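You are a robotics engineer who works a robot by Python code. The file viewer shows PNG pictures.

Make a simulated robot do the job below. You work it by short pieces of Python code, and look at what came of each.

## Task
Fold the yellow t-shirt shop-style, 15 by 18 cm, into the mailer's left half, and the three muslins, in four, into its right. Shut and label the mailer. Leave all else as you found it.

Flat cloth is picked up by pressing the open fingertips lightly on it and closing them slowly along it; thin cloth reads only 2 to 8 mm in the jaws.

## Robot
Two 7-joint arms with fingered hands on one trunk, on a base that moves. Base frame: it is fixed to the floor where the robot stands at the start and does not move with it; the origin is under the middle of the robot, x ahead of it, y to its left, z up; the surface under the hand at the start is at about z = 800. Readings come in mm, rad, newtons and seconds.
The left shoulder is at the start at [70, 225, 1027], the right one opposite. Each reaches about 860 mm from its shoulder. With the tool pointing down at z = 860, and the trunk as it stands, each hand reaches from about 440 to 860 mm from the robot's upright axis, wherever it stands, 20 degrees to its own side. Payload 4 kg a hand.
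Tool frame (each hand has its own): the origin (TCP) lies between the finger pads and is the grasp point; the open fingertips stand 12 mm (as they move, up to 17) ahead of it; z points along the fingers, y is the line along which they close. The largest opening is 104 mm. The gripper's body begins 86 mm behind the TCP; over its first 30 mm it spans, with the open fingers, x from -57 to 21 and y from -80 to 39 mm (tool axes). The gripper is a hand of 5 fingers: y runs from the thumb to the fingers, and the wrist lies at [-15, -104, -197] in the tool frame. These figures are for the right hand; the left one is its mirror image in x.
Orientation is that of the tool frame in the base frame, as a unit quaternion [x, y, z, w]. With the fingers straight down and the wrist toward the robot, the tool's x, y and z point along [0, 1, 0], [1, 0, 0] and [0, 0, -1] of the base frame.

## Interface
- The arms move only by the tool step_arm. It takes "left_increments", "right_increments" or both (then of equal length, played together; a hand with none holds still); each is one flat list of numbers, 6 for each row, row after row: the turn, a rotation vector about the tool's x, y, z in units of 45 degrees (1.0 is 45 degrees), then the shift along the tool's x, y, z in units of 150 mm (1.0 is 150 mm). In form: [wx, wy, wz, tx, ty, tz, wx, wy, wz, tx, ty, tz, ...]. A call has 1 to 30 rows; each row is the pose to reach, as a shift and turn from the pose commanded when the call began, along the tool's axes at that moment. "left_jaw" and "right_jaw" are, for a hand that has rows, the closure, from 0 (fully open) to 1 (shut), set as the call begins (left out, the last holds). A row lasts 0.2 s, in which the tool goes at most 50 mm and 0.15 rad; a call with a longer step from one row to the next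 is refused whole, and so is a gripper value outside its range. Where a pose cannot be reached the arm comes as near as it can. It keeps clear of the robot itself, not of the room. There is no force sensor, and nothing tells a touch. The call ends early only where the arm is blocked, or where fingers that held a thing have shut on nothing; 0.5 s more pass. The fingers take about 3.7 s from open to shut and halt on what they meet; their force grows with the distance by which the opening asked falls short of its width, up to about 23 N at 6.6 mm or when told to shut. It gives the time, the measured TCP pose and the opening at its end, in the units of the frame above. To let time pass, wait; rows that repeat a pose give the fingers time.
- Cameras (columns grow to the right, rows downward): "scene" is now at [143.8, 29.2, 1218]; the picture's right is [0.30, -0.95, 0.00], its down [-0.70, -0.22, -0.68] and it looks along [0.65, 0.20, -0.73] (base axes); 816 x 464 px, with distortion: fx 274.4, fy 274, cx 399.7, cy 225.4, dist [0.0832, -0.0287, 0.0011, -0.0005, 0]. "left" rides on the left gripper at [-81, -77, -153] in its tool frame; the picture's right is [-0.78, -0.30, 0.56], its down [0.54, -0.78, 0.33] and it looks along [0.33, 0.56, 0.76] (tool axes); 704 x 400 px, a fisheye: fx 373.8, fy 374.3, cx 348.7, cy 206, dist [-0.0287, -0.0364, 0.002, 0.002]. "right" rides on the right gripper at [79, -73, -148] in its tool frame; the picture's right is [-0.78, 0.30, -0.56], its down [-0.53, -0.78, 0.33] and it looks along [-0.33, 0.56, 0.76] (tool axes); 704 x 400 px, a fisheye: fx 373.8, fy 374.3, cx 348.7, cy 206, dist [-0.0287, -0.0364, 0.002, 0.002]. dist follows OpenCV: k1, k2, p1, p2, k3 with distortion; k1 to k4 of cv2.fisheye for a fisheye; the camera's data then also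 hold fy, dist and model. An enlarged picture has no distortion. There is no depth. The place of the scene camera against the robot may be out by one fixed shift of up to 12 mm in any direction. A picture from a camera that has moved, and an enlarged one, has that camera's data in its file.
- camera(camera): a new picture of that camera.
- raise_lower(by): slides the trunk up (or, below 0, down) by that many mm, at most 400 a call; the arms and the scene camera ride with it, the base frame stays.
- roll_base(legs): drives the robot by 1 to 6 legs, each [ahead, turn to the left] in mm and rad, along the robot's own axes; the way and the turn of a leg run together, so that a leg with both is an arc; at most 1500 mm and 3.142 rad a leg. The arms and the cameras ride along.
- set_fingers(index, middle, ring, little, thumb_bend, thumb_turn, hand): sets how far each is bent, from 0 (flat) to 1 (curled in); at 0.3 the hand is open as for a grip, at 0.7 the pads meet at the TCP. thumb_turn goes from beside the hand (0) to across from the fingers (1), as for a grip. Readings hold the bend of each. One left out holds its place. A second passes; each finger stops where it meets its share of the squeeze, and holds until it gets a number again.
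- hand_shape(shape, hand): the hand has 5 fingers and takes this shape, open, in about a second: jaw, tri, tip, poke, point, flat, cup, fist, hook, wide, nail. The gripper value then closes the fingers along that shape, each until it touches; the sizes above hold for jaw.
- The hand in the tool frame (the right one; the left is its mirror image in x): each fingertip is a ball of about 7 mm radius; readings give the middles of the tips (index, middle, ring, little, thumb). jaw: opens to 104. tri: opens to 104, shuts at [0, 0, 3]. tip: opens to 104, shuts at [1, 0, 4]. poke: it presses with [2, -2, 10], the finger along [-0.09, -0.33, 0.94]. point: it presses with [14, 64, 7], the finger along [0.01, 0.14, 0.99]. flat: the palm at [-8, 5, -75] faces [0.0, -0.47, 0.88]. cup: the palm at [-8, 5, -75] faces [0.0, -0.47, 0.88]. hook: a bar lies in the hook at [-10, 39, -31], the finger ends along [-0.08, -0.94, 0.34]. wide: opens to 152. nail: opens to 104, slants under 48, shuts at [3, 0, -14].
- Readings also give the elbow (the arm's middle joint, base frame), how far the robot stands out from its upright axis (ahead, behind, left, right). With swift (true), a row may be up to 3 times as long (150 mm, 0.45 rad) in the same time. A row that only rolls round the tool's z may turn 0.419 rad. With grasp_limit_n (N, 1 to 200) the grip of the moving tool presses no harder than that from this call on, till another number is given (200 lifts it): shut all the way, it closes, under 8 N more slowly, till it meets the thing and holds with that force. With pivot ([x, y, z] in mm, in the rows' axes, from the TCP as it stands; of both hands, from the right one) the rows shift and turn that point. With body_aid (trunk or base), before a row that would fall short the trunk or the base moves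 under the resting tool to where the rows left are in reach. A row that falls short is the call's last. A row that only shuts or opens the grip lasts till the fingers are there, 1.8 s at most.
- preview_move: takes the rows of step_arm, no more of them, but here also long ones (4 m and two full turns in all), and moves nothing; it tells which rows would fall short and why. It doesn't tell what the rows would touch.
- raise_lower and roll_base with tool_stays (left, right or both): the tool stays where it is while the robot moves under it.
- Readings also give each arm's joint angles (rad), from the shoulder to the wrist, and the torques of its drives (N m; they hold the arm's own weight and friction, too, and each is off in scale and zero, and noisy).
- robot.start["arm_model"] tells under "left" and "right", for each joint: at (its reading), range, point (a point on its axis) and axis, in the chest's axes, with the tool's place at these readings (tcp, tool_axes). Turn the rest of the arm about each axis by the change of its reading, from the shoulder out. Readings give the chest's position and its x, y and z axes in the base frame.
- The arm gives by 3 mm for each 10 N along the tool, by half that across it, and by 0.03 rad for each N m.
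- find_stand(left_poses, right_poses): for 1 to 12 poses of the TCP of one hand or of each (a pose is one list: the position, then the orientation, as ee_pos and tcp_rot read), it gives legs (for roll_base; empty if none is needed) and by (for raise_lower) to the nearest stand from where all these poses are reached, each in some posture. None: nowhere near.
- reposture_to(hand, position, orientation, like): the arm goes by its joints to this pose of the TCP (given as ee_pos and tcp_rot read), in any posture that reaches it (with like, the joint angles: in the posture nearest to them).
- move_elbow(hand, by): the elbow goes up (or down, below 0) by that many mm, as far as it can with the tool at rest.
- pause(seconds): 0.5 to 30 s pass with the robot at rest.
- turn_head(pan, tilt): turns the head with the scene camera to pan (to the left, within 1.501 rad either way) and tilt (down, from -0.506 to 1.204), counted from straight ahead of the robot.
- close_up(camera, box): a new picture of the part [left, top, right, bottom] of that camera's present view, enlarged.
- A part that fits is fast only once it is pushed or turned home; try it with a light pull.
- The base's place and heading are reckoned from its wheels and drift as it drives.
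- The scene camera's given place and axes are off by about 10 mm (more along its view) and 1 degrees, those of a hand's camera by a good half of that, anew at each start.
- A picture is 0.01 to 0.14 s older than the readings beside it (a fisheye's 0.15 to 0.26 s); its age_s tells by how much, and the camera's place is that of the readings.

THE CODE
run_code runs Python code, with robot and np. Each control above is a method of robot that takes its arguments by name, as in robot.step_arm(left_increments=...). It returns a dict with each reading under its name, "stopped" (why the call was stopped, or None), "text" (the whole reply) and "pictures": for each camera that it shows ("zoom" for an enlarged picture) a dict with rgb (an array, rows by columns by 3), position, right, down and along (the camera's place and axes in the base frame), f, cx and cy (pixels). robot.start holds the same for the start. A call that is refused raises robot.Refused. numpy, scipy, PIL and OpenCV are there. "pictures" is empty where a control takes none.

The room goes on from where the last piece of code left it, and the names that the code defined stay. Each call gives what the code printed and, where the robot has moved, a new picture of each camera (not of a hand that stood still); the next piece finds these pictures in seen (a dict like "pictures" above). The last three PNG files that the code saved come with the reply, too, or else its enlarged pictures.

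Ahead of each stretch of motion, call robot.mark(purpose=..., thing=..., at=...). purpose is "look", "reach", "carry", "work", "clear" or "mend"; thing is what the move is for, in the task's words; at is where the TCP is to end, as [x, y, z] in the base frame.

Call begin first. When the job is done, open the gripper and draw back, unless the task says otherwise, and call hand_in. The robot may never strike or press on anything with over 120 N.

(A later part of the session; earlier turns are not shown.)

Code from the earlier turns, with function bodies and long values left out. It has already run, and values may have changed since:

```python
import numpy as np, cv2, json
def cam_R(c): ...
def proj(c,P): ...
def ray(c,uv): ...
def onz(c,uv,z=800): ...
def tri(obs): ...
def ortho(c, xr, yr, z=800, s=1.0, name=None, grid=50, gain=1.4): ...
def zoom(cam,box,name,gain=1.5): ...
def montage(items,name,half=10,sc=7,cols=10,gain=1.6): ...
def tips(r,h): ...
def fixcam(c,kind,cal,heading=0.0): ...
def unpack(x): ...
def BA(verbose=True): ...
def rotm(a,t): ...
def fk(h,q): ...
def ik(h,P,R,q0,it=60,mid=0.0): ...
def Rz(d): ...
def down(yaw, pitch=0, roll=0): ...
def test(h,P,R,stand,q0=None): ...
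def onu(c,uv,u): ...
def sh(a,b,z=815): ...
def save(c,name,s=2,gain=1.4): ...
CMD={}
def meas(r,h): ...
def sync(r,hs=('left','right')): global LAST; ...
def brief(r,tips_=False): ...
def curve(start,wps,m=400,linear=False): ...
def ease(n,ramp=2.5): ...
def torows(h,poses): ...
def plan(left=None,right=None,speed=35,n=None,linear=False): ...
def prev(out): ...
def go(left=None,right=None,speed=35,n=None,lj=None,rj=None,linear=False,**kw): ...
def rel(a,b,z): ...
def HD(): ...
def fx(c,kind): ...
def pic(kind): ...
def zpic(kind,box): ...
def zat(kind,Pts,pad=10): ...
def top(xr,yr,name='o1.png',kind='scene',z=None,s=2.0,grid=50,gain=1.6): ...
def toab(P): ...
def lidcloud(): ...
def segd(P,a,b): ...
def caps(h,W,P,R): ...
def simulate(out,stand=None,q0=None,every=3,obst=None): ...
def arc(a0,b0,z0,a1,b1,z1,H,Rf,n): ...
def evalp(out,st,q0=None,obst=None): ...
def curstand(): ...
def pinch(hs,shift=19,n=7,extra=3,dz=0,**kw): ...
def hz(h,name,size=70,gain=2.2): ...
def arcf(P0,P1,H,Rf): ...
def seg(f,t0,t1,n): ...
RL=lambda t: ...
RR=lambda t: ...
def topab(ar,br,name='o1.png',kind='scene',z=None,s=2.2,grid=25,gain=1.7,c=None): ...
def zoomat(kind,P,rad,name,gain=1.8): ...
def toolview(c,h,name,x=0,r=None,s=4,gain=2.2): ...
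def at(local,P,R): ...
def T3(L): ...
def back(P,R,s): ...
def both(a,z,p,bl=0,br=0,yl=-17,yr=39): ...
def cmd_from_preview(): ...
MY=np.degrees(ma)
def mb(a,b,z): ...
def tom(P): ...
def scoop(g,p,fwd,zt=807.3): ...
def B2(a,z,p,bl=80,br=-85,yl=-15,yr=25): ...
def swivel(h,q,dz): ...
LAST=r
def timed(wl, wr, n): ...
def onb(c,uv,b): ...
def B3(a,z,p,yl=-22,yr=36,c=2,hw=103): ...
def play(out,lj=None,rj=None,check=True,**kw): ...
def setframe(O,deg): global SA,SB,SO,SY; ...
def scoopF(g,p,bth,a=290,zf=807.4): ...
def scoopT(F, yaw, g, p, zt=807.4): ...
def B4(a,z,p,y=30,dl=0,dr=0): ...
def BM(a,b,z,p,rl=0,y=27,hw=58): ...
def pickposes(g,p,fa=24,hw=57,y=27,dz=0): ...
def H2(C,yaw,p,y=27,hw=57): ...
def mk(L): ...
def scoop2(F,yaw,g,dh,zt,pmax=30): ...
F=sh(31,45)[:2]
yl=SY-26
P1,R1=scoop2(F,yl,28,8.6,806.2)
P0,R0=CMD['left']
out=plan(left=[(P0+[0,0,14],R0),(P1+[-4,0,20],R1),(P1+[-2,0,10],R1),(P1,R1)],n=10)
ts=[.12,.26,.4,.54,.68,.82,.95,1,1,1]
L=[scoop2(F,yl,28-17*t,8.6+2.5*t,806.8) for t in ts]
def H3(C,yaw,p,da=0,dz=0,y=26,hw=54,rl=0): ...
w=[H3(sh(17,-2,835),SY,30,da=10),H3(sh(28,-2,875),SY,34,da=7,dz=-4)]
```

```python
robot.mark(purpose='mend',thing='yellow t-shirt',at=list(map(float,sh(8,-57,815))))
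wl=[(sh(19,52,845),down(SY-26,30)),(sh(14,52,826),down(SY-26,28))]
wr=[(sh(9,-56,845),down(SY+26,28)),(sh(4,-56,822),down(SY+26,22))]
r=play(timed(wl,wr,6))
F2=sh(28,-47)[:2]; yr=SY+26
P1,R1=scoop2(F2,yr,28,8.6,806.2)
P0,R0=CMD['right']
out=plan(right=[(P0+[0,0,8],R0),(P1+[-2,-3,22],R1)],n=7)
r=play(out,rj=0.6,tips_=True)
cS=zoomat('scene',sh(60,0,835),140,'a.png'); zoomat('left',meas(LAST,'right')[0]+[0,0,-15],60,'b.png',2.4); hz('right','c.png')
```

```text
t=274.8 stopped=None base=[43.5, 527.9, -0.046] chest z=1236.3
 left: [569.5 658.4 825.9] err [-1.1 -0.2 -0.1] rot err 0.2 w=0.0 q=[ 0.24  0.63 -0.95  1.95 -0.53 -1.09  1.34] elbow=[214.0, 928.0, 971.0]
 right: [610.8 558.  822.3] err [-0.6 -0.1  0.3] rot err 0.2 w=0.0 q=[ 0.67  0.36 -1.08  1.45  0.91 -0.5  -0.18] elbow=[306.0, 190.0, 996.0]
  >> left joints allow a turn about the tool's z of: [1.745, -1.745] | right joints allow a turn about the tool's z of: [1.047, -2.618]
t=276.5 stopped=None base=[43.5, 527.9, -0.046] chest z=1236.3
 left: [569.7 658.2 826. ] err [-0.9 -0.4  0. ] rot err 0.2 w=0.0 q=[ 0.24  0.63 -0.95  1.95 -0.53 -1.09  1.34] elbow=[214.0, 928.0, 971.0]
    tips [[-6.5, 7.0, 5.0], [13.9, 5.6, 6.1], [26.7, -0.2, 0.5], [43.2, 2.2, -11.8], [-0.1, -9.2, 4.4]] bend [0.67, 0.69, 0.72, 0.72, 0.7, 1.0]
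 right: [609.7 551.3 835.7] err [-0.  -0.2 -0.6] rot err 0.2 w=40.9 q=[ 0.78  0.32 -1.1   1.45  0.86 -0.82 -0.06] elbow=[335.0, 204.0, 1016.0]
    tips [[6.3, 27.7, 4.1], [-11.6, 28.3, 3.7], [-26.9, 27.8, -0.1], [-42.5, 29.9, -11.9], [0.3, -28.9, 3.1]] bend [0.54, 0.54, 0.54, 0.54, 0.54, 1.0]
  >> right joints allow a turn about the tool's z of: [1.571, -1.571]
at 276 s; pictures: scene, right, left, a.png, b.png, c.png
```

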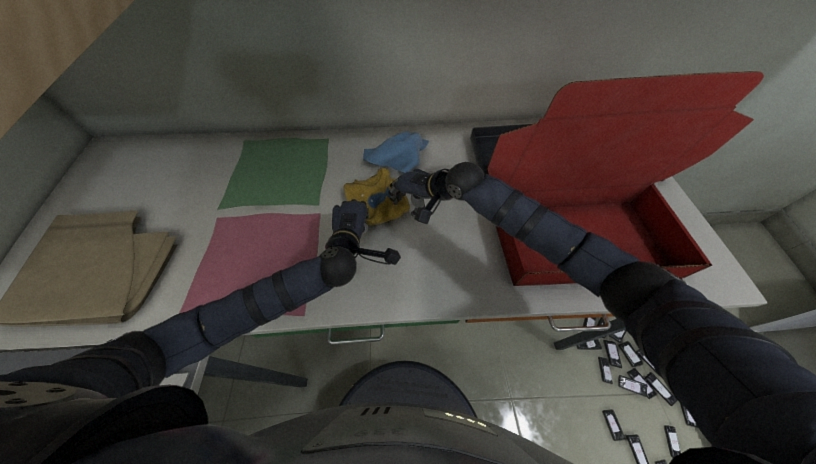

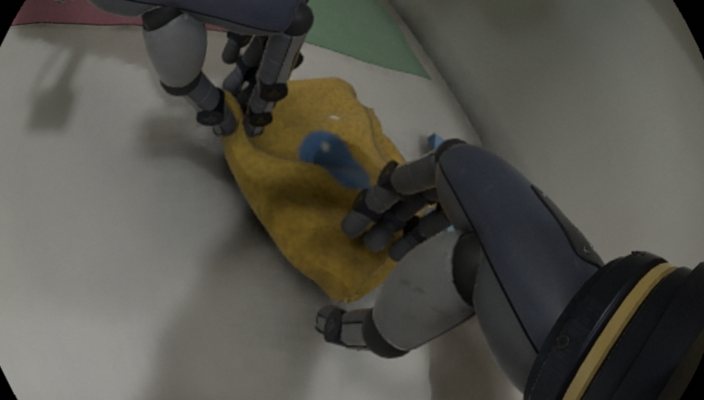

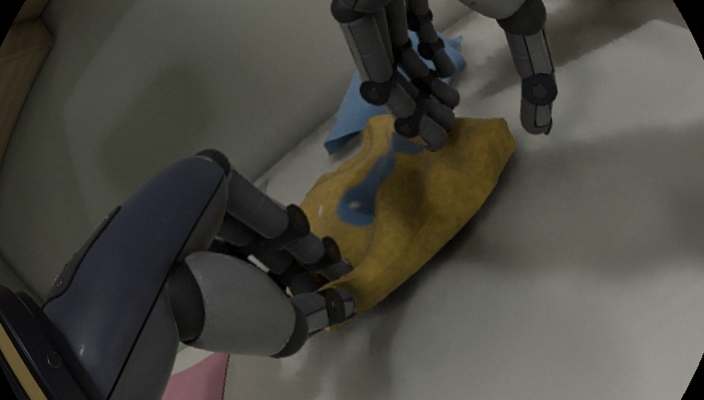

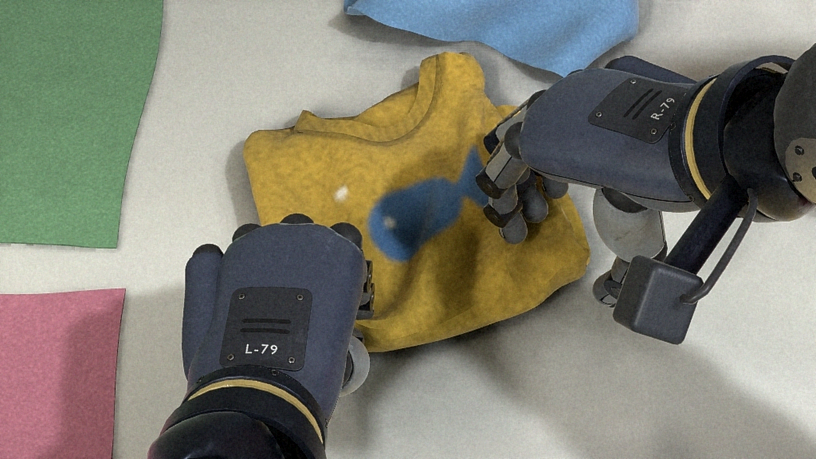

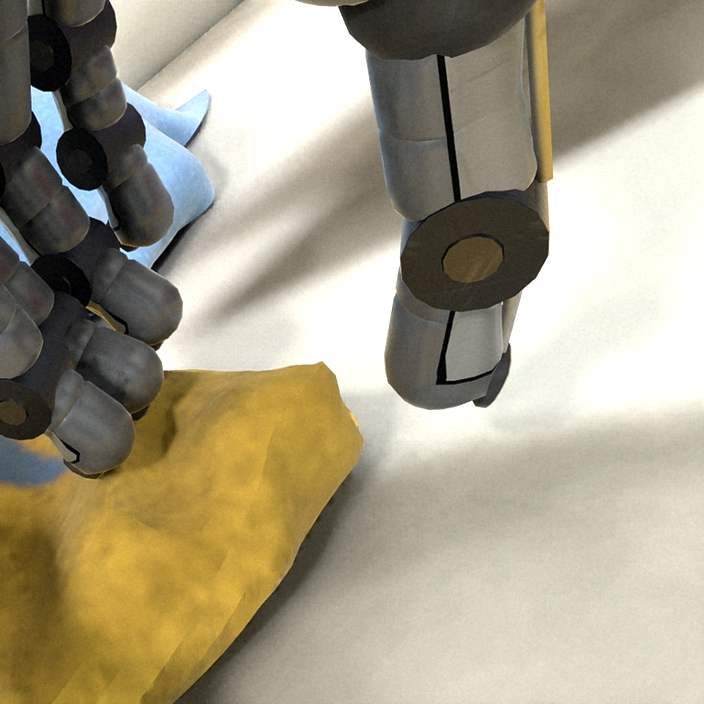

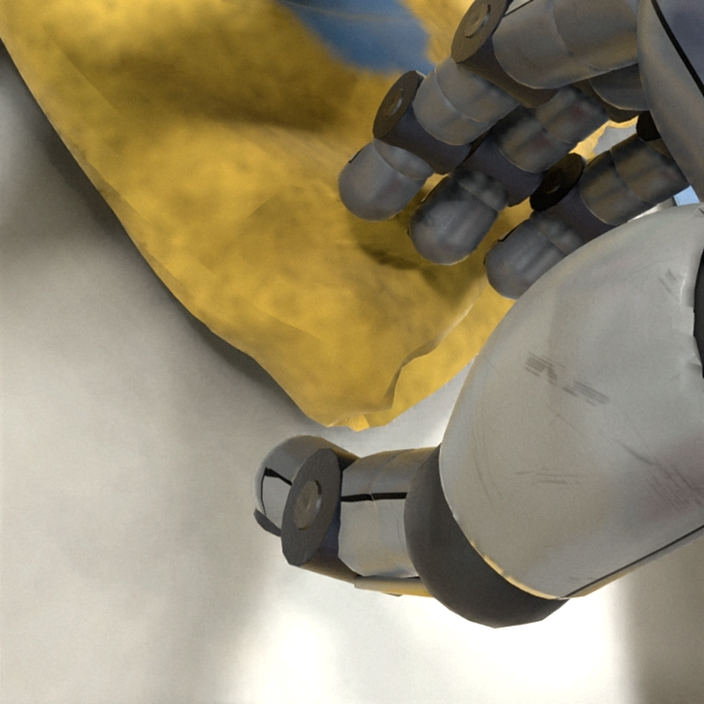

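```python
F2=sh(28,-46)[:2]
P1,R1=scoop2(F2,yr,28,9.0,806.2)
r=go(right=[(P1,R1)],n=4,tips_=True)
zoomat('left',meas(LAST,'right')[0]+[0,0,-5],50,'b.png',2.4); hz('right','c.png')
```

```text
t=277.6 stopped=None base=[43.5, 527.9, -0.046] chest z=1236.4
 left: [569.1 658.1 826.4] err [-1.5 -0.5  0.4] rot err 0.2 w=0.0 q=[ 0.24  0.63 -0.95  1.95 -0.53 -1.09  1.34] elbow=[214.0, 928.0, 971.0]
    tips [[-6.5, 7.0, 5.0], [13.9, 5.6, 6.1], [26.7, -0.2, 0.5], [43.2, 2.2, -11.8], [-0.1, -9.2, 4.4]] bend [0.67, 0.69, 0.72, 0.72, 0.7, 1.0]
 right: [611.  555.2 817. ] err [-0.3 -0.1  2.5] rot err 0.4 w=41.3 q=[ 0.76  0.29 -1.11  1.39  0.86 -0.77 -0.09] elbow=[333.0, 212.0, 1011.0]
    tips [[6.3, 27.7, 4.1], [-11.6, 28.3, 3.7], [-26.9, 27.8, -0.1], [-42.5, 29.9, -11.9], [0.3, -28.9, 3.1]] bend [0.54, 0.54, 0.54, 0.54, 0.54, 1.0]
  >> right joints allow a turn about the tool's z of: [1.396, -1.396]
at 278 s; pictures: scene, right, b.png, c.png
```

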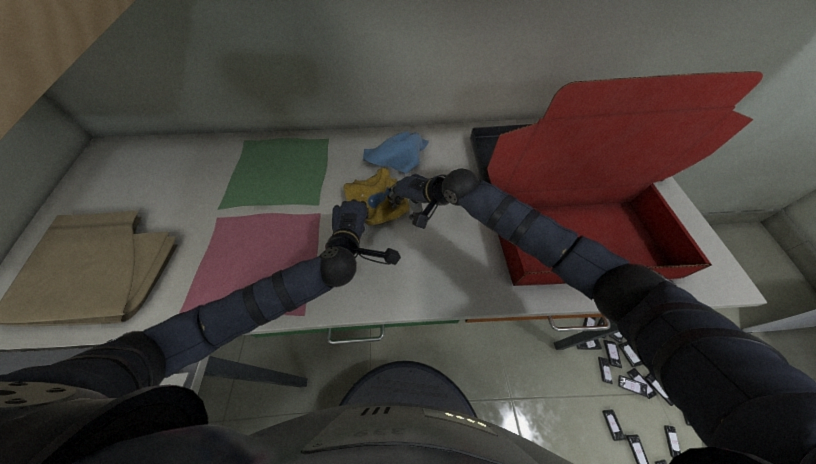

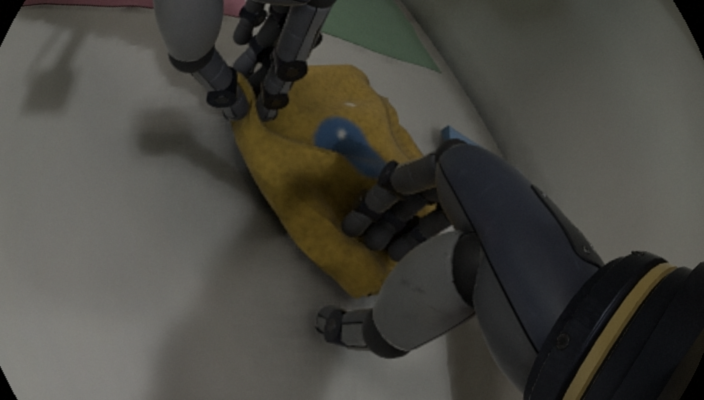

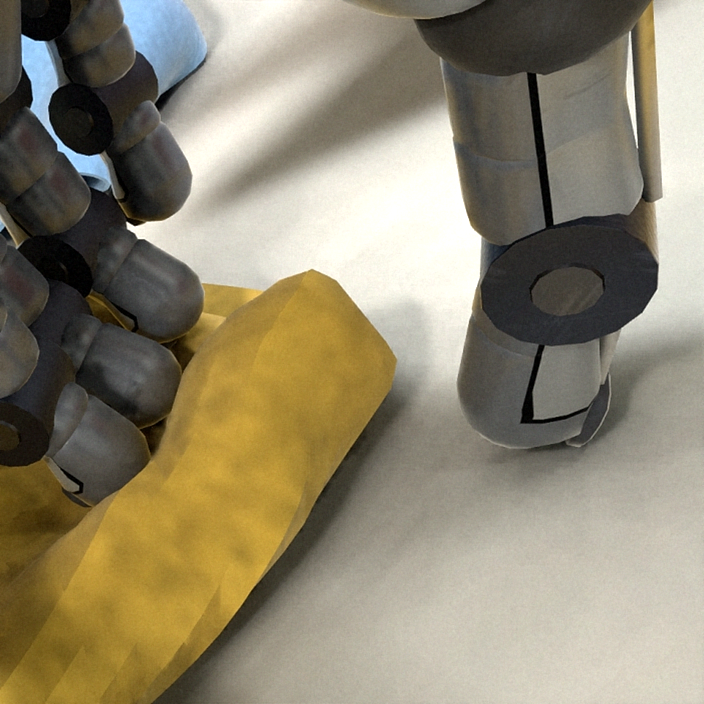

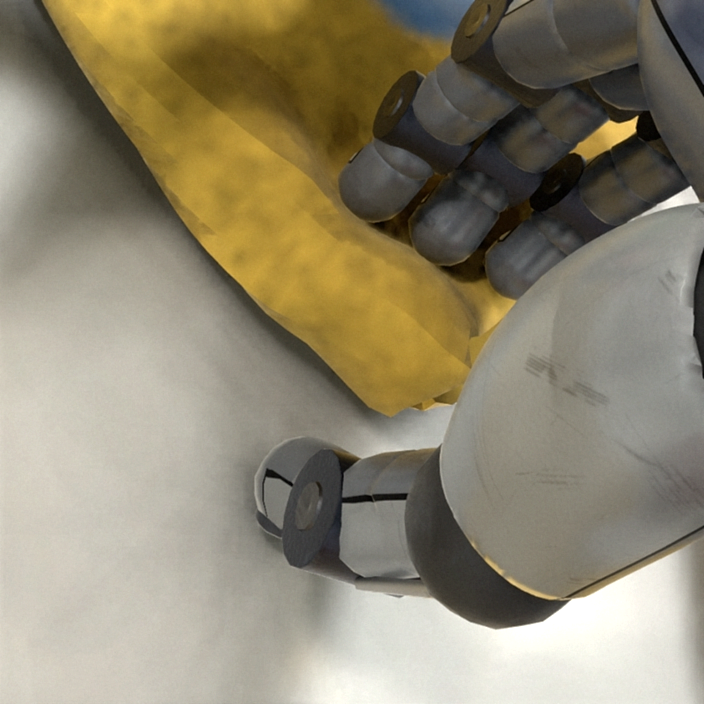

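```python
ts=[.12,.26,.4,.54,.68,.82,.95,1,1,1]
L=[scoop2(F2,yr,28-17*t,9.0+2.2*t,806.8) for t in ts]
r=play({'right':L},rj=1,tips_=True)
zoomat('left',meas(LAST,'right')[0],50,'a.png',2.4); hz('right','b.png')
print(toab(CMD['left'][0]),toab(CMD['right'][0]))
```

```text
t=280.0 stopped=None base=[43.5, 527.9, -0.046] chest z=1236.3
 left: [569.2 658.1 826.3] err [-1.4 -0.5  0.3] rot err 0.2 w=0.0 q=[ 0.24  0.63 -0.95  1.95 -0.53 -1.09  1.34] elbow=[214.0, 928.0, 971.0]
    tips [[-6.5, 7.0, 5.0], [13.9, 5.6, 6.1], [26.7, -0.2, 0.5], [43.2, 2.2, -11.8], [-0.1, -9.2, 4.4]] bend [0.67, 0.69, 0.72, 0.72, 0.7, 1.0]
 right: [620.8 569.3 818. ] err [-0.5  0.5  2.4] rot err 0.3 w=0.0 q=[ 0.67  0.36 -1.14  1.36  1.12 -0.28 -0.39] elbow=[305.0, 193.0, 994.0]
    tips [[6.4, 8.4, 6.2], [-12.9, 8.4, 5.1], [-28.1, -0.1, -0.5], [-42.5, 2.3, -11.8], [0.6, -11.8, 2.9]] bend [0.65, 0.68, 0.72, 0.72, 0.69, 1.0]
  >> right joints allow a turn about the tool's z of: [0.698, 0.0]
[14. 52.] [ 17.73  -51.009]
at 280 s; pictures: scene, right, a.png, b.png
```

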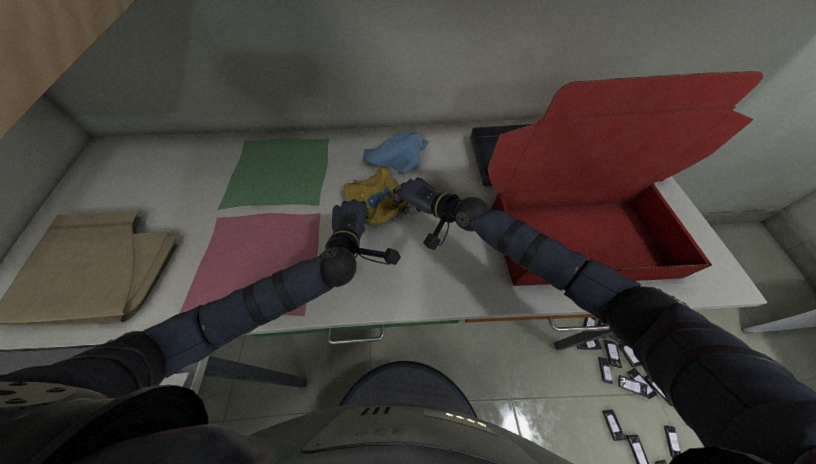

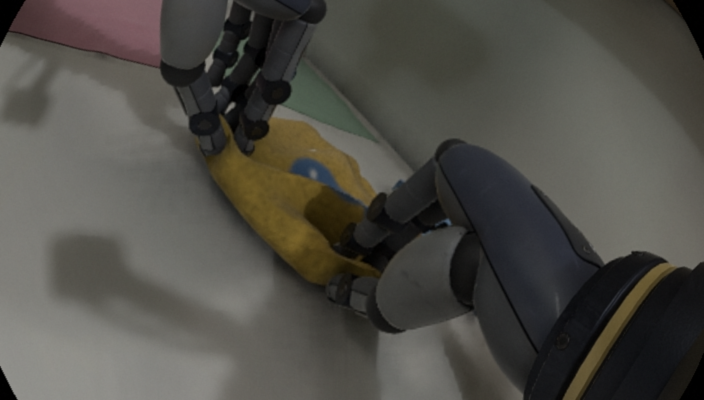

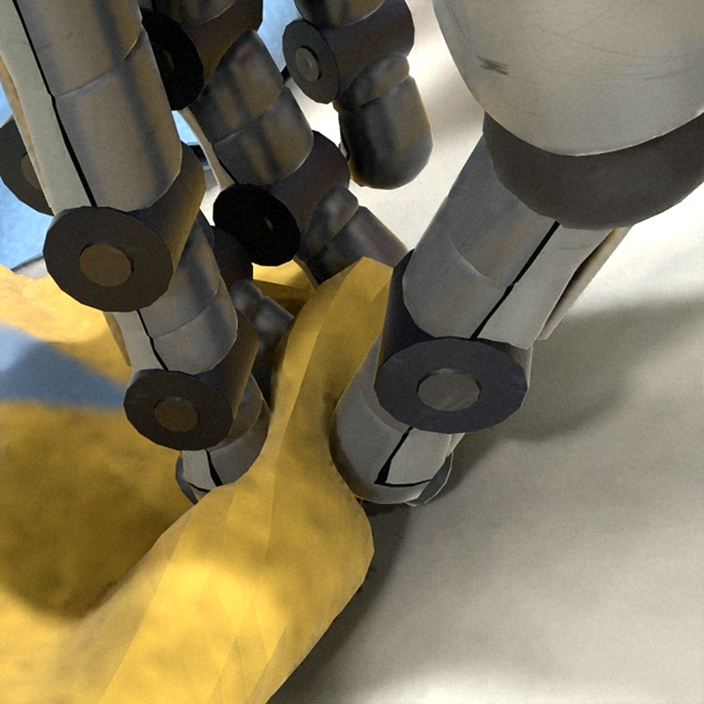

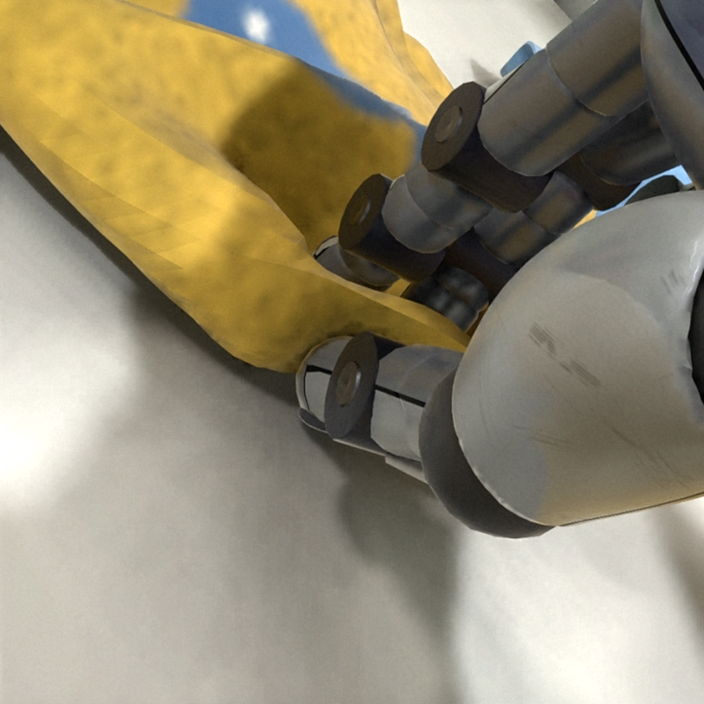

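```python
def HM(a,b,z,p,**k): return H3(mb(a,b,z),MY,p,**k)
k=dict(hw=53,y=26)
w=[H3(sh(20,0,845),SY,31,**k),H3(sh(38,0,905),SY,34,**k),H3(sh(45,-5,985),SY-2,34,**k),H3((590,560,1052),20,32,**k),H3(mb(148,340,1062),12,30,**k),HM(140,200,1062,30,**k),HM(150,84,1055,30,**k)]
out=timed([x[0] for x in w],[x[1] for x in w],29)
print(evalp(out,curstand())[:2]); print(max(np.linalg.norm(a[0]-b[0]) for a,b in zip(out['left'],out['left'][1:])))
robot.mark(purpose='carry',thing='yellow t-shirt',at=list(map(float,mb(35,137,866))))
r=play(out,tips_=True)
cS=zoomat('scene',mb(150,84,950),170,'a.png')
```

```text
({'left': [0, (0.13, 2), (38, 'fing-lid')], 'right': [0, (0.3, 4), (36, 'fing-lid')]}, (32, 'cam-cam'))
26.40385331314775
t=286.3 stopped=None base=[43.5, 527.9, -0.046] chest z=1235.4
 left: [ 575.4  261.3 1053.9] err [-0.9 -1.4 -1.1] rot err 0.3 w=0.0 q=[ 1.18 -0.22 -1.41  1.49  0.04 -1.44  1.29] elbow=[419.0, 646.0, 1118.0]
    tips [[-6.5, 7.0, 5.0], [13.9, 5.6, 6.1], [26.7, -0.2, 0.5], [43.2, 2.2, -11.8], [-0.1, -9.2, 4.4]] bend [0.67, 0.69, 0.72, 0.72, 0.7, 1.0]
 right: [ 588.5  157.1 1054.4] err [ 1.  -0.2 -0.6] rot err 0.3 w=0.0 q=[ 0.28  1.35 -0.3   1.83  1.92 -0.52 -0.61] elbow=[133.0, -22.0, 1167.0]
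    tips [[8.0, 5.9, 4.3], [-13.2, 8.0, 5.9], [-28.1, -0.1, -0.5], [-42.5, 2.3, -11.8], [-1.4, -11.3, 3.1]] bend [0.66, 0.67, 0.72, 0.72, 0.69, 1.0]
  >> left joints allow a turn about the tool's z of: [2.269, -0.175] | right joints allow a turn about the tool's z of: [0.0, -2.793]
at 287 s; pictures: scene, right, left, a.png
```

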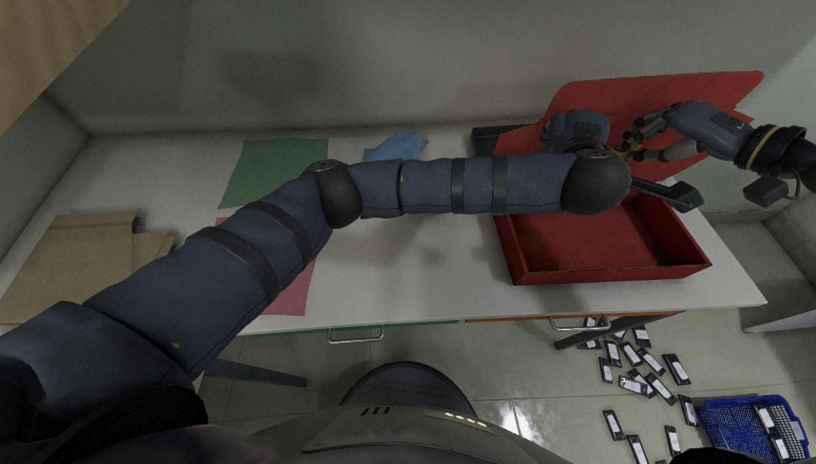

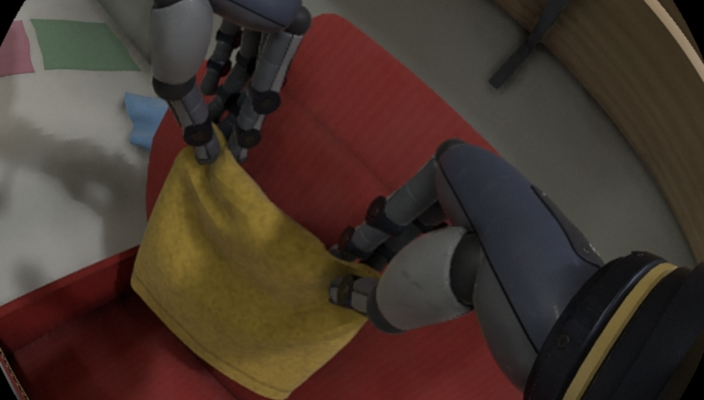

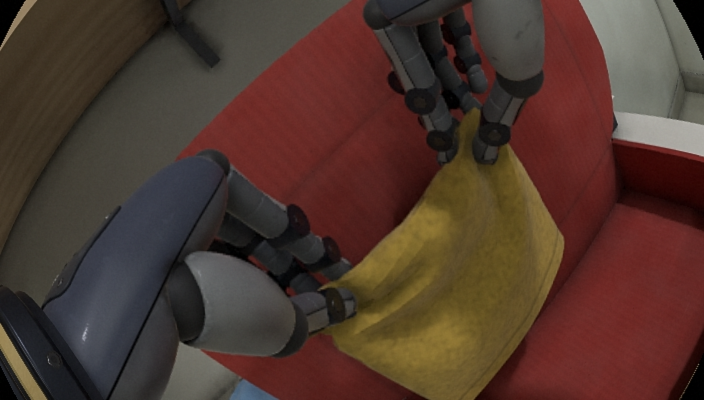

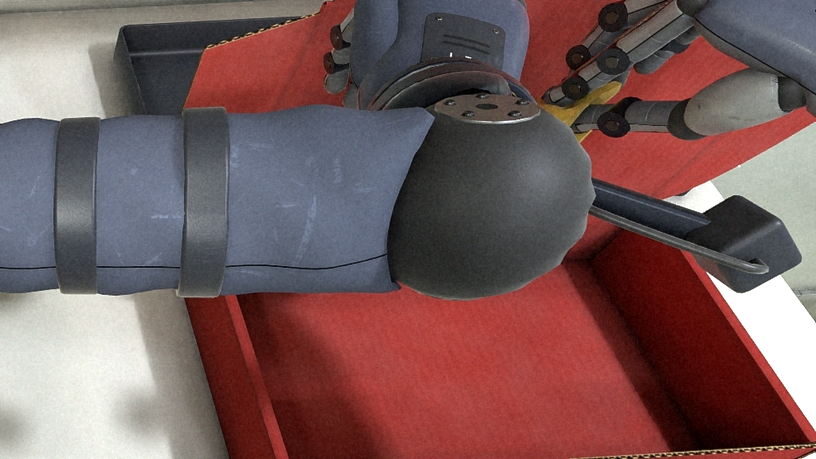

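```python
cL=pic('left'); cR=pic('right'); save(cL,'a.png',2,1.9); save(cR,'b.png',2,1.9)
X,e=tri([(cL,(563,240)),(cR,(283,397))]); print(tom(X),X[2],e)
print(tom(onz(cR,(132,283),X[2])))
for nm,P in [('floor back left',mb(211,177,803)),('floor back right',mb(211,-177,803)),('rim back left',mb(211,177,872))]:
    print(nm,proj(cL,P),proj(cR,P))
```

```text
[159.26   -3.467] 925.695755431978 [1.9860633767822526, 1.9860633767821743]
[[127.257 134.064]]
floor back left [443.356 418.923] [138.089 288.644]
floor back right [624.769 184.652] [360.276 496.57 ]
rim back left [409.537 398.552] [154.842 251.664]
at 287 s; pictures: a.png, b.png
```

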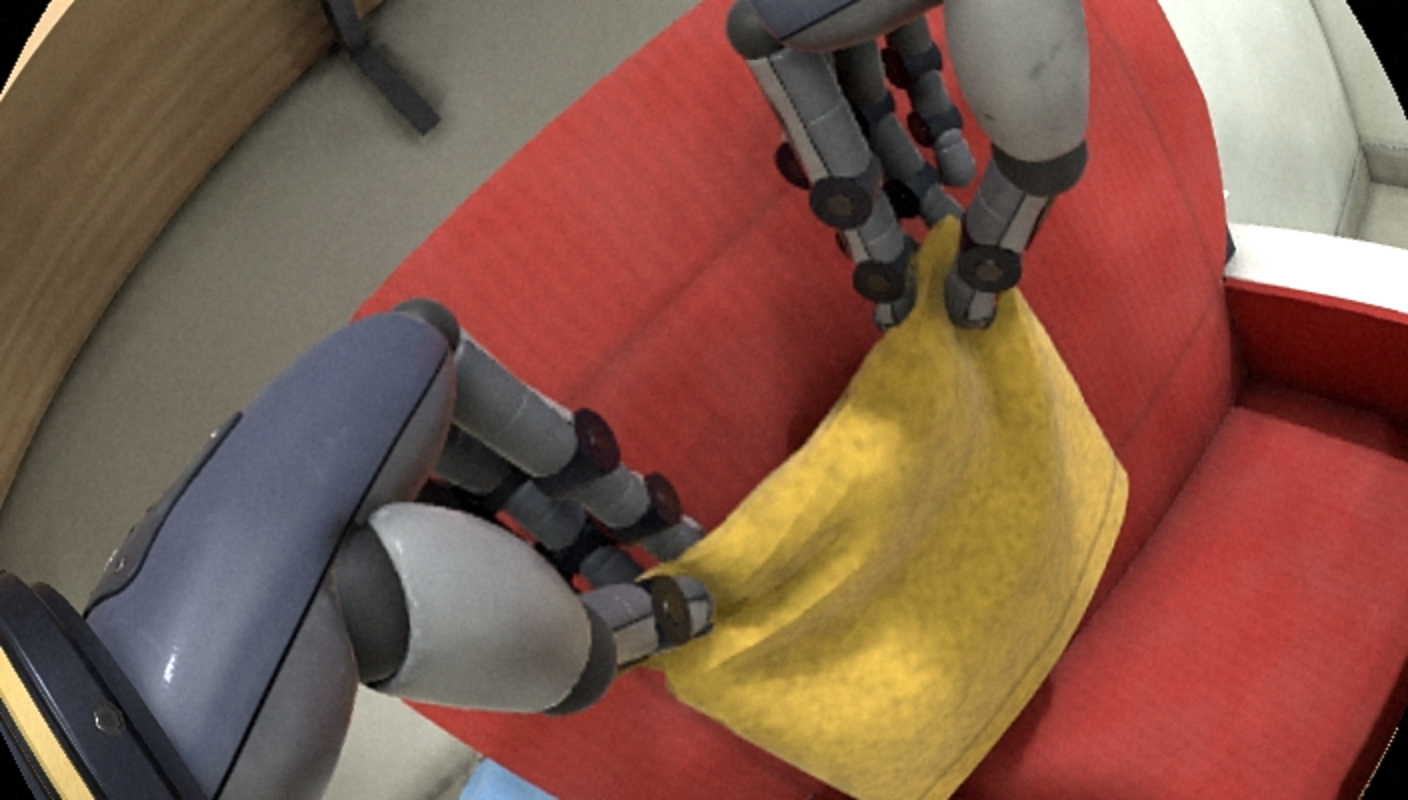

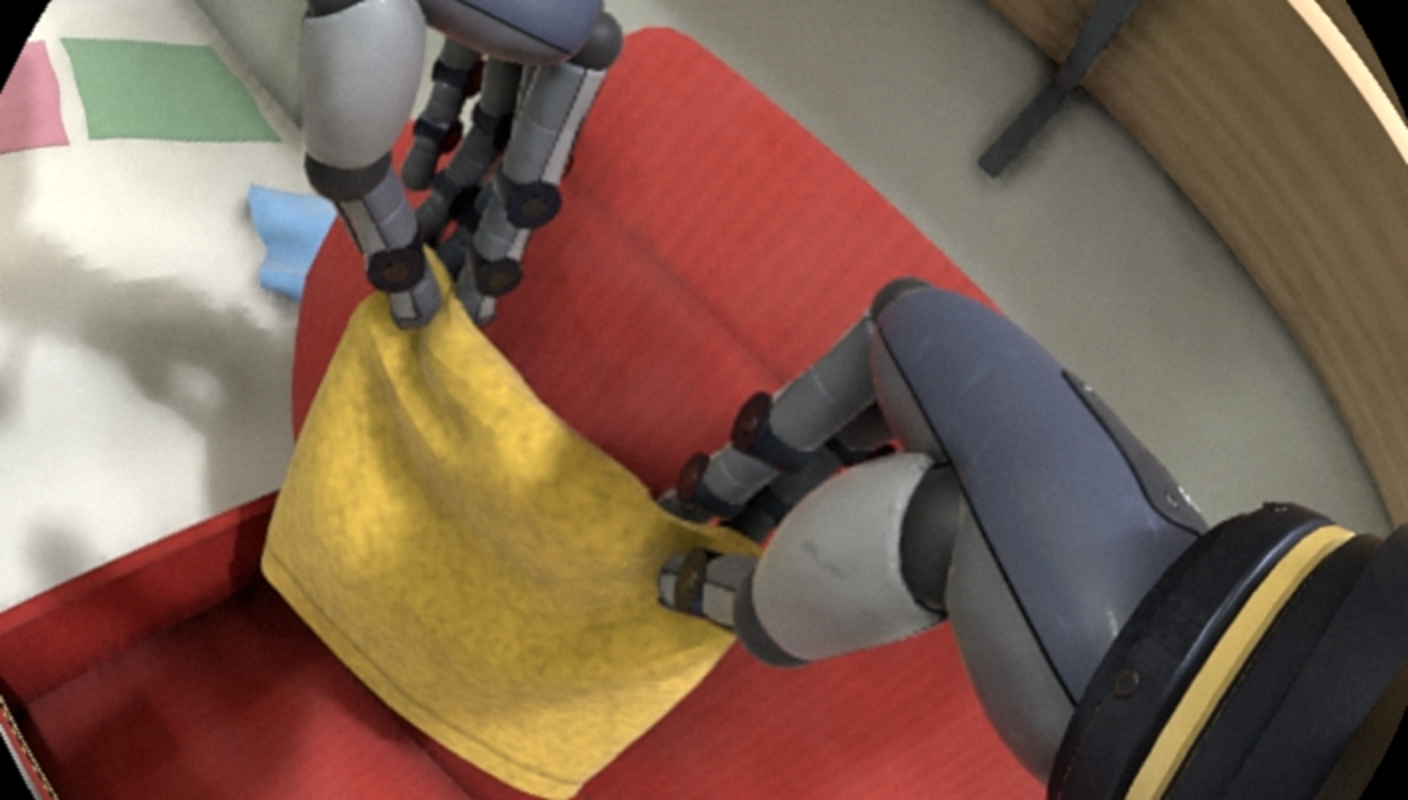

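```python
w=[HM(166,90,1015,30,**k),HM(166,91,982,30,**k),HM(148,91,955,29,**k),HM(120,91,925,27,**k),HM(88,91,897,25,**k)]
out=timed([x[0] for x in w],[x[1] for x in w],15)
print(evalp(out,curstand())[:2])
r=play(out,tips_=True)
cS=zoomat('scene',mb(110,84,840),150,'a.png',2.2); cL=pic('left'); cR=pic('right'); save(cL,'b.png',1.6,2); save(cR,'c.png',1.6,2)
```

```text
({'left': [0, (0.18, 2), (21, 'fing-lid')], 'right': [0, (0.68, 4), (21, 'fing-lid')]}, (27, 'cam-cam'))
t=290.5 stopped=None base=[43.5, 527.9, -0.046] chest z=1235.3
 left: [512.4 262.6 896.6] err [-1.5 -0.5 -0.4] rot err 0.4 w=0.0 q=[ 0.92 -0.22 -1.62  1.42 -0.14 -1.39  1.46] elbow=[376.0, 646.0, 1043.0]
    tips [[-6.5, 7.0, 5.0], [13.9, 5.6, 6.1], [26.7, -0.2, 0.5], [43.2, 2.2, -11.8], [-0.1, -9.2, 4.4]] bend [0.67, 0.69, 0.72, 0.72, 0.7, 1.0]
 right: [524.7 157.3 896.7] err [-0.4 -0.4 -0.3] rot err 0.2 w=0.0 q=[-0.2   1.24 -0.18  1.83  1.99 -0.34 -0.95] elbow=[92.0, -10.0, 1125.0]
    tips [[6.8, 5.0, 4.5], [-13.2, 8.0, 5.9], [-28.1, -0.1, -0.5], [-42.5, 2.3, -11.8], [-1.6, -11.9, 4.7]] bend [0.67, 0.67, 0.72, 0.72, 0.69, 1.0]
  >> left joints allow a turn about the tool's z of: [1.396, 0.0] | right joints allow a turn about the tool's z of: [0.175, -2.793]
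at 291 s; pictures: scene, right, left, a.png, b.png, c.png
```

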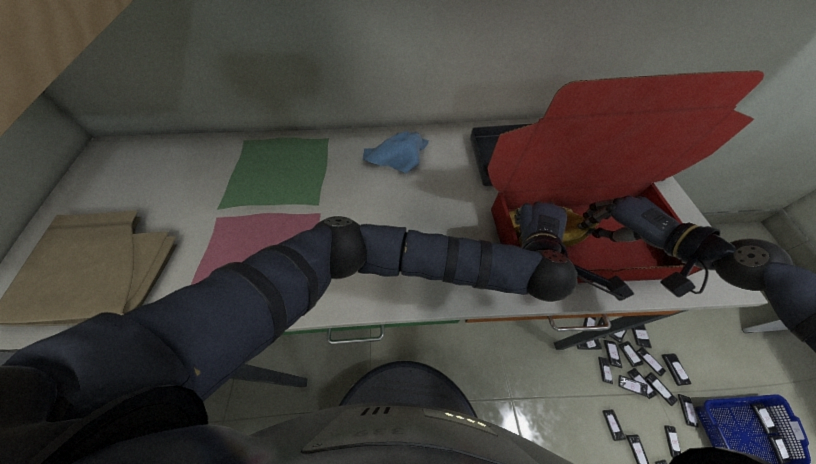

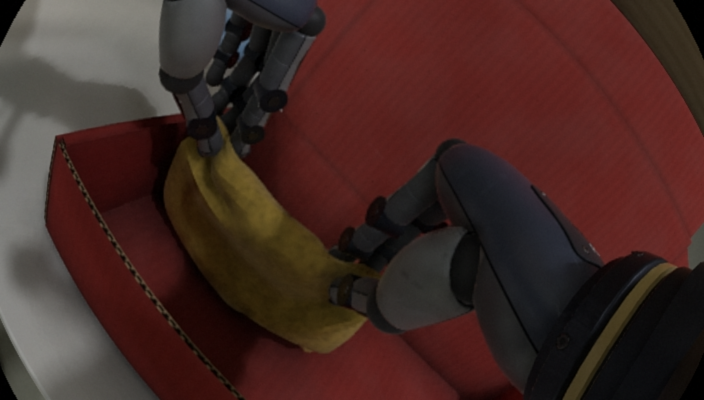

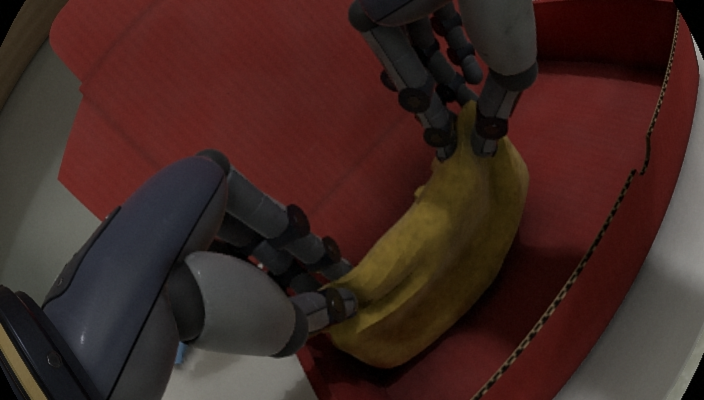

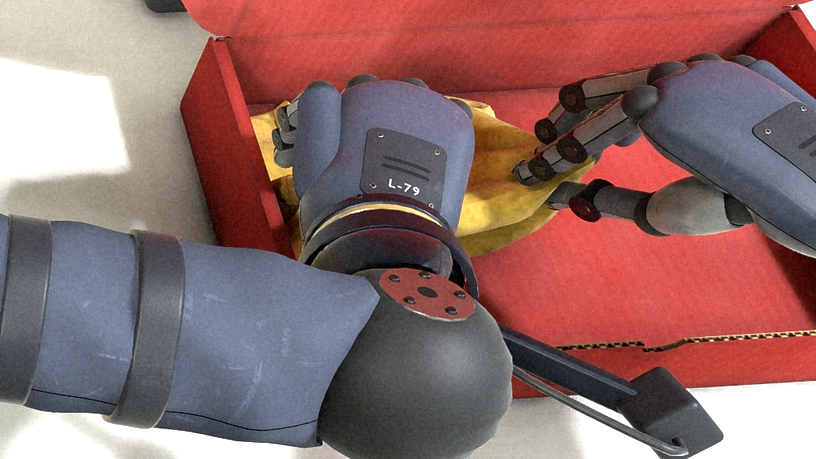

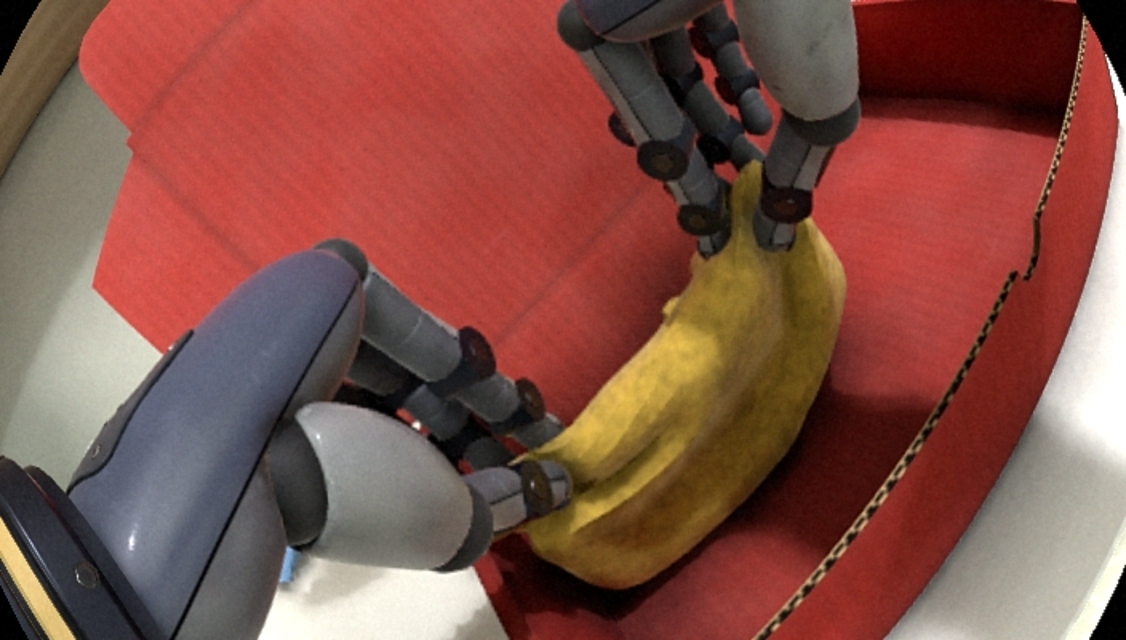

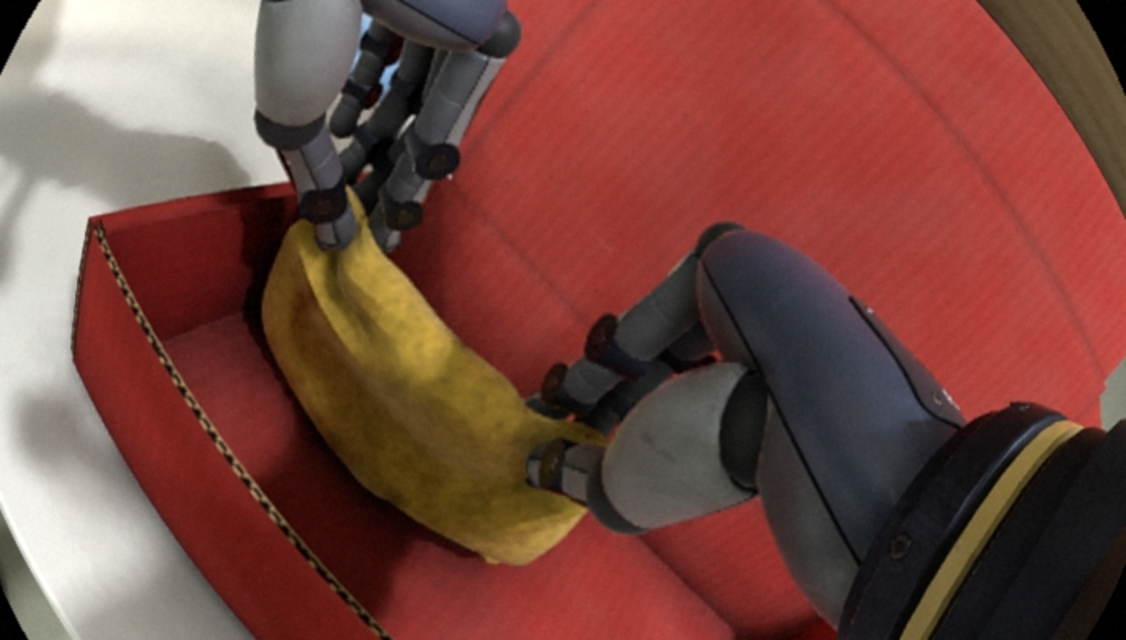

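```python
w=[HM(62,86,878,22,**k),HM(42,82,864,19,**k)]
out=timed([x[0] for x in w],[x[1] for x in w],7)
print(evalp(out,curstand())[:2])
r=play(out,tips_=True)
cS=zoomat('scene',mb(110,84,840),150,'a.png',2.2); cL=pic('left'); cR=pic('right'); save(cL,'b.png',1.6,2); save(cR,'c.png',1.6,2)
```

```text
({'left': [0, (0.12, 2), (13, 'fing-lid')], 'right': [0, (0.65, 4), (25, 'fing-lid')]}, (16, 'cam-cam'))
t=292.9 stopped=None base=[43.5, 527.9, -0.046] chest z=1236.2
 left: [469.3 249.1 864.1] err [ 0.2 -0.2  0.1] rot err 0.2 w=0.0 q=[ 1.01 -0.31 -1.8   1.37  0.06 -1.42  1.63] elbow=[381.0, 620.0, 1068.0]
    tips [[-5.5, 7.4, 5.4], [11.2, 6.2, 5.8], [26.7, -0.2, 0.5], [42.0, 1.0, -13.4], [-2.0, -9.3, 4.4]] bend [0.67, 0.69, 0.72, 0.72, 0.7, 1.0]
 right: [479.9 143.9 863.8] err [-0.4  0.  -0.2] rot err 0.4 w=0.0 q=[-0.42  1.32 -0.1   1.86  2.04 -0.29 -1.  ] elbow=[78.0, -18.0, 1153.0]
    tips [[6.8, 5.0, 4.5], [-13.2, 8.0, 5.9], [-28.1, -0.1, -0.5], [-42.5, 2.3, -11.8], [-1.0, -10.9, 2.9]] bend [0.67, 0.67, 0.72, 0.72, 0.69, 1.0]
  >> left joints allow a turn about the tool's z of: [1.396, 0.0] | right joints allow a turn about the tool's z of: [0.175, -2.967]
at 293 s; pictures: scene, right, left, a.png, b.png, c.png
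```

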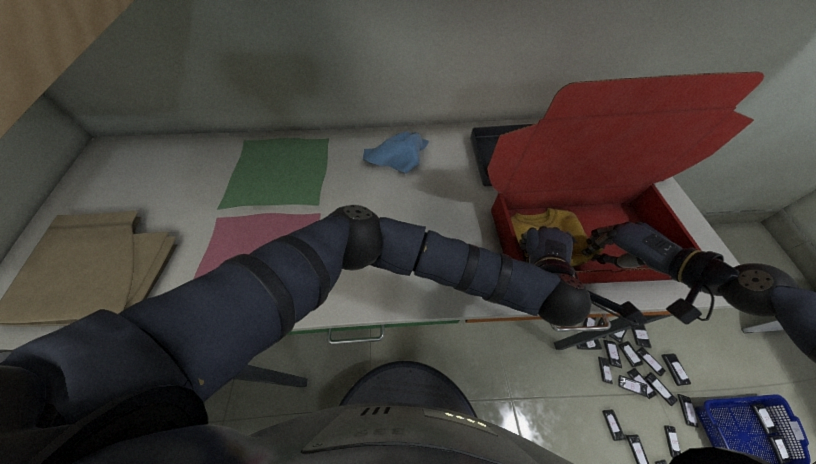

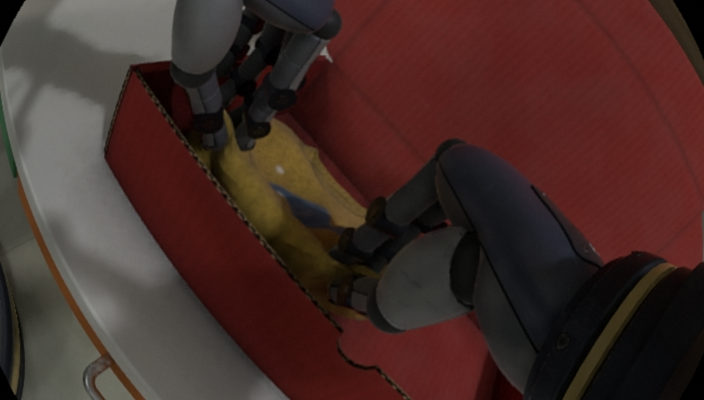

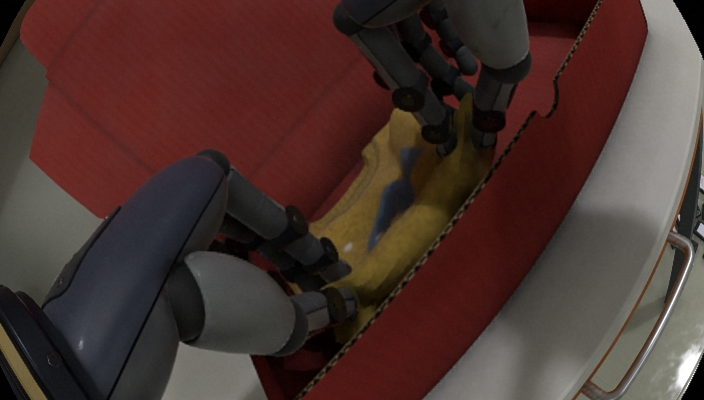

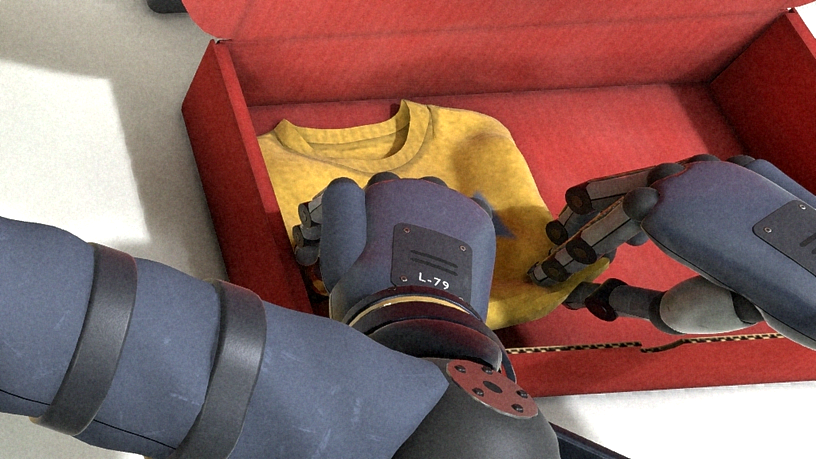

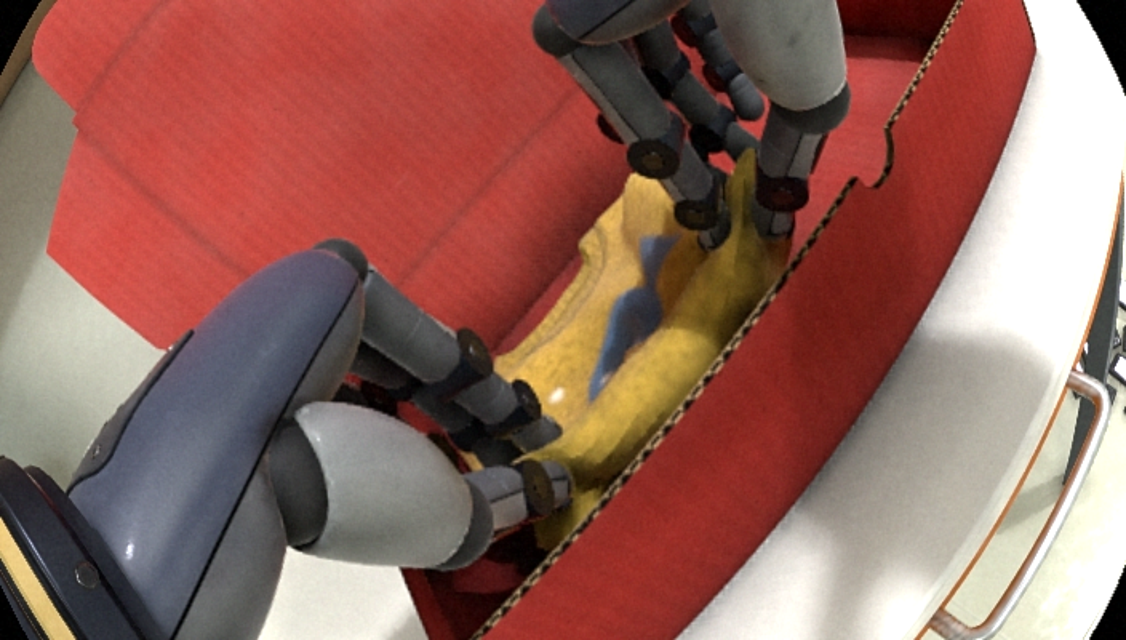

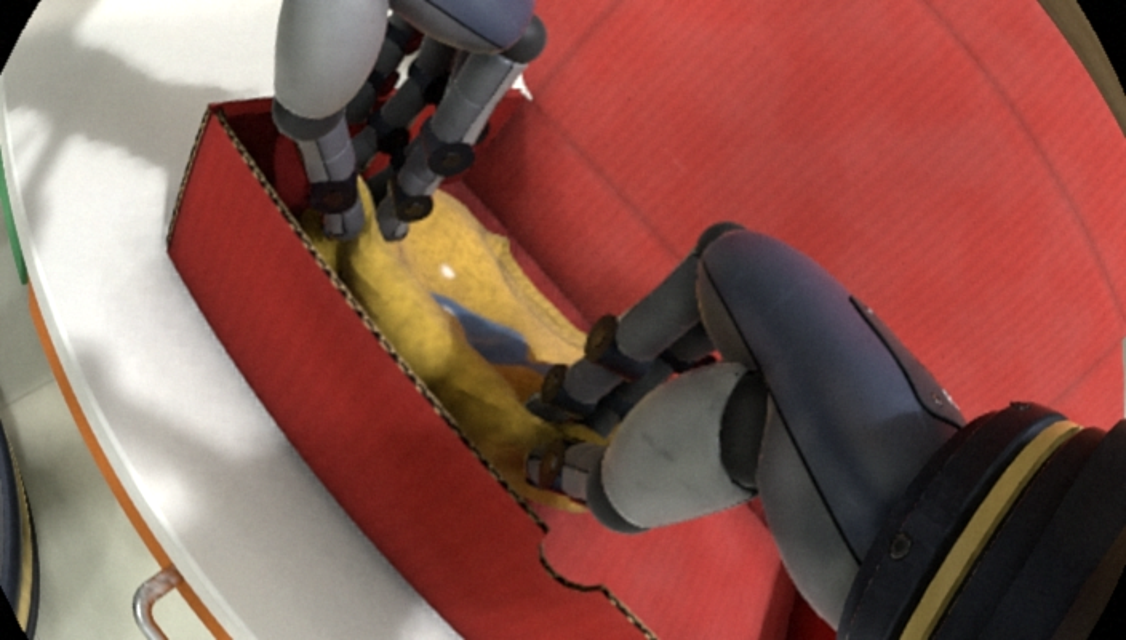

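```python
def TM(L):
    for nm,ob in L:
        X,e=tri(ob); print(nm,'m',tom(X).round(1),'z',X[2].round(1),np.round(e,1))
u=lambda x,y,s=1.6:(x/s,y/s)
TM([('rcollar',[(cS,(402,100)),(cL,u(583,245))]),('lcollar',[(cS,(283,120)),(cR,u(503,237))]),('rshoulder',[(cS,(503,122)),(cL,u(632,175))])])
print('lshoulder',tom(onz(cR,u(437,190),818)))
print('rim FL',tom(onz(cR,u(213,105),872)),'floor BL',tom(onz(cR,u(460,180),803)),'floor BL scene',tom(onz(cS,(247,106),803)),'floor BR',tom(onz(cS,(712,83),803)))
```

```text
rcollar m [205.   41.2] z 807.2 [1. 1.]
lcollar m [191.5 126.9] z 809.6 [1.7 1.7]
rshoulder m [164.5   3.7] z 836.0 [1.4 1.4]
lshoulder [[155.485 166.045]]
rim FL [[  0.925 190.669]] floor BL [[207.474 180.218]] floor BL scene [[210.476 142.794]] floor BR [[ 208.675 -176.496]]
at 293 s; pictures: none, as the robot has not moved
```

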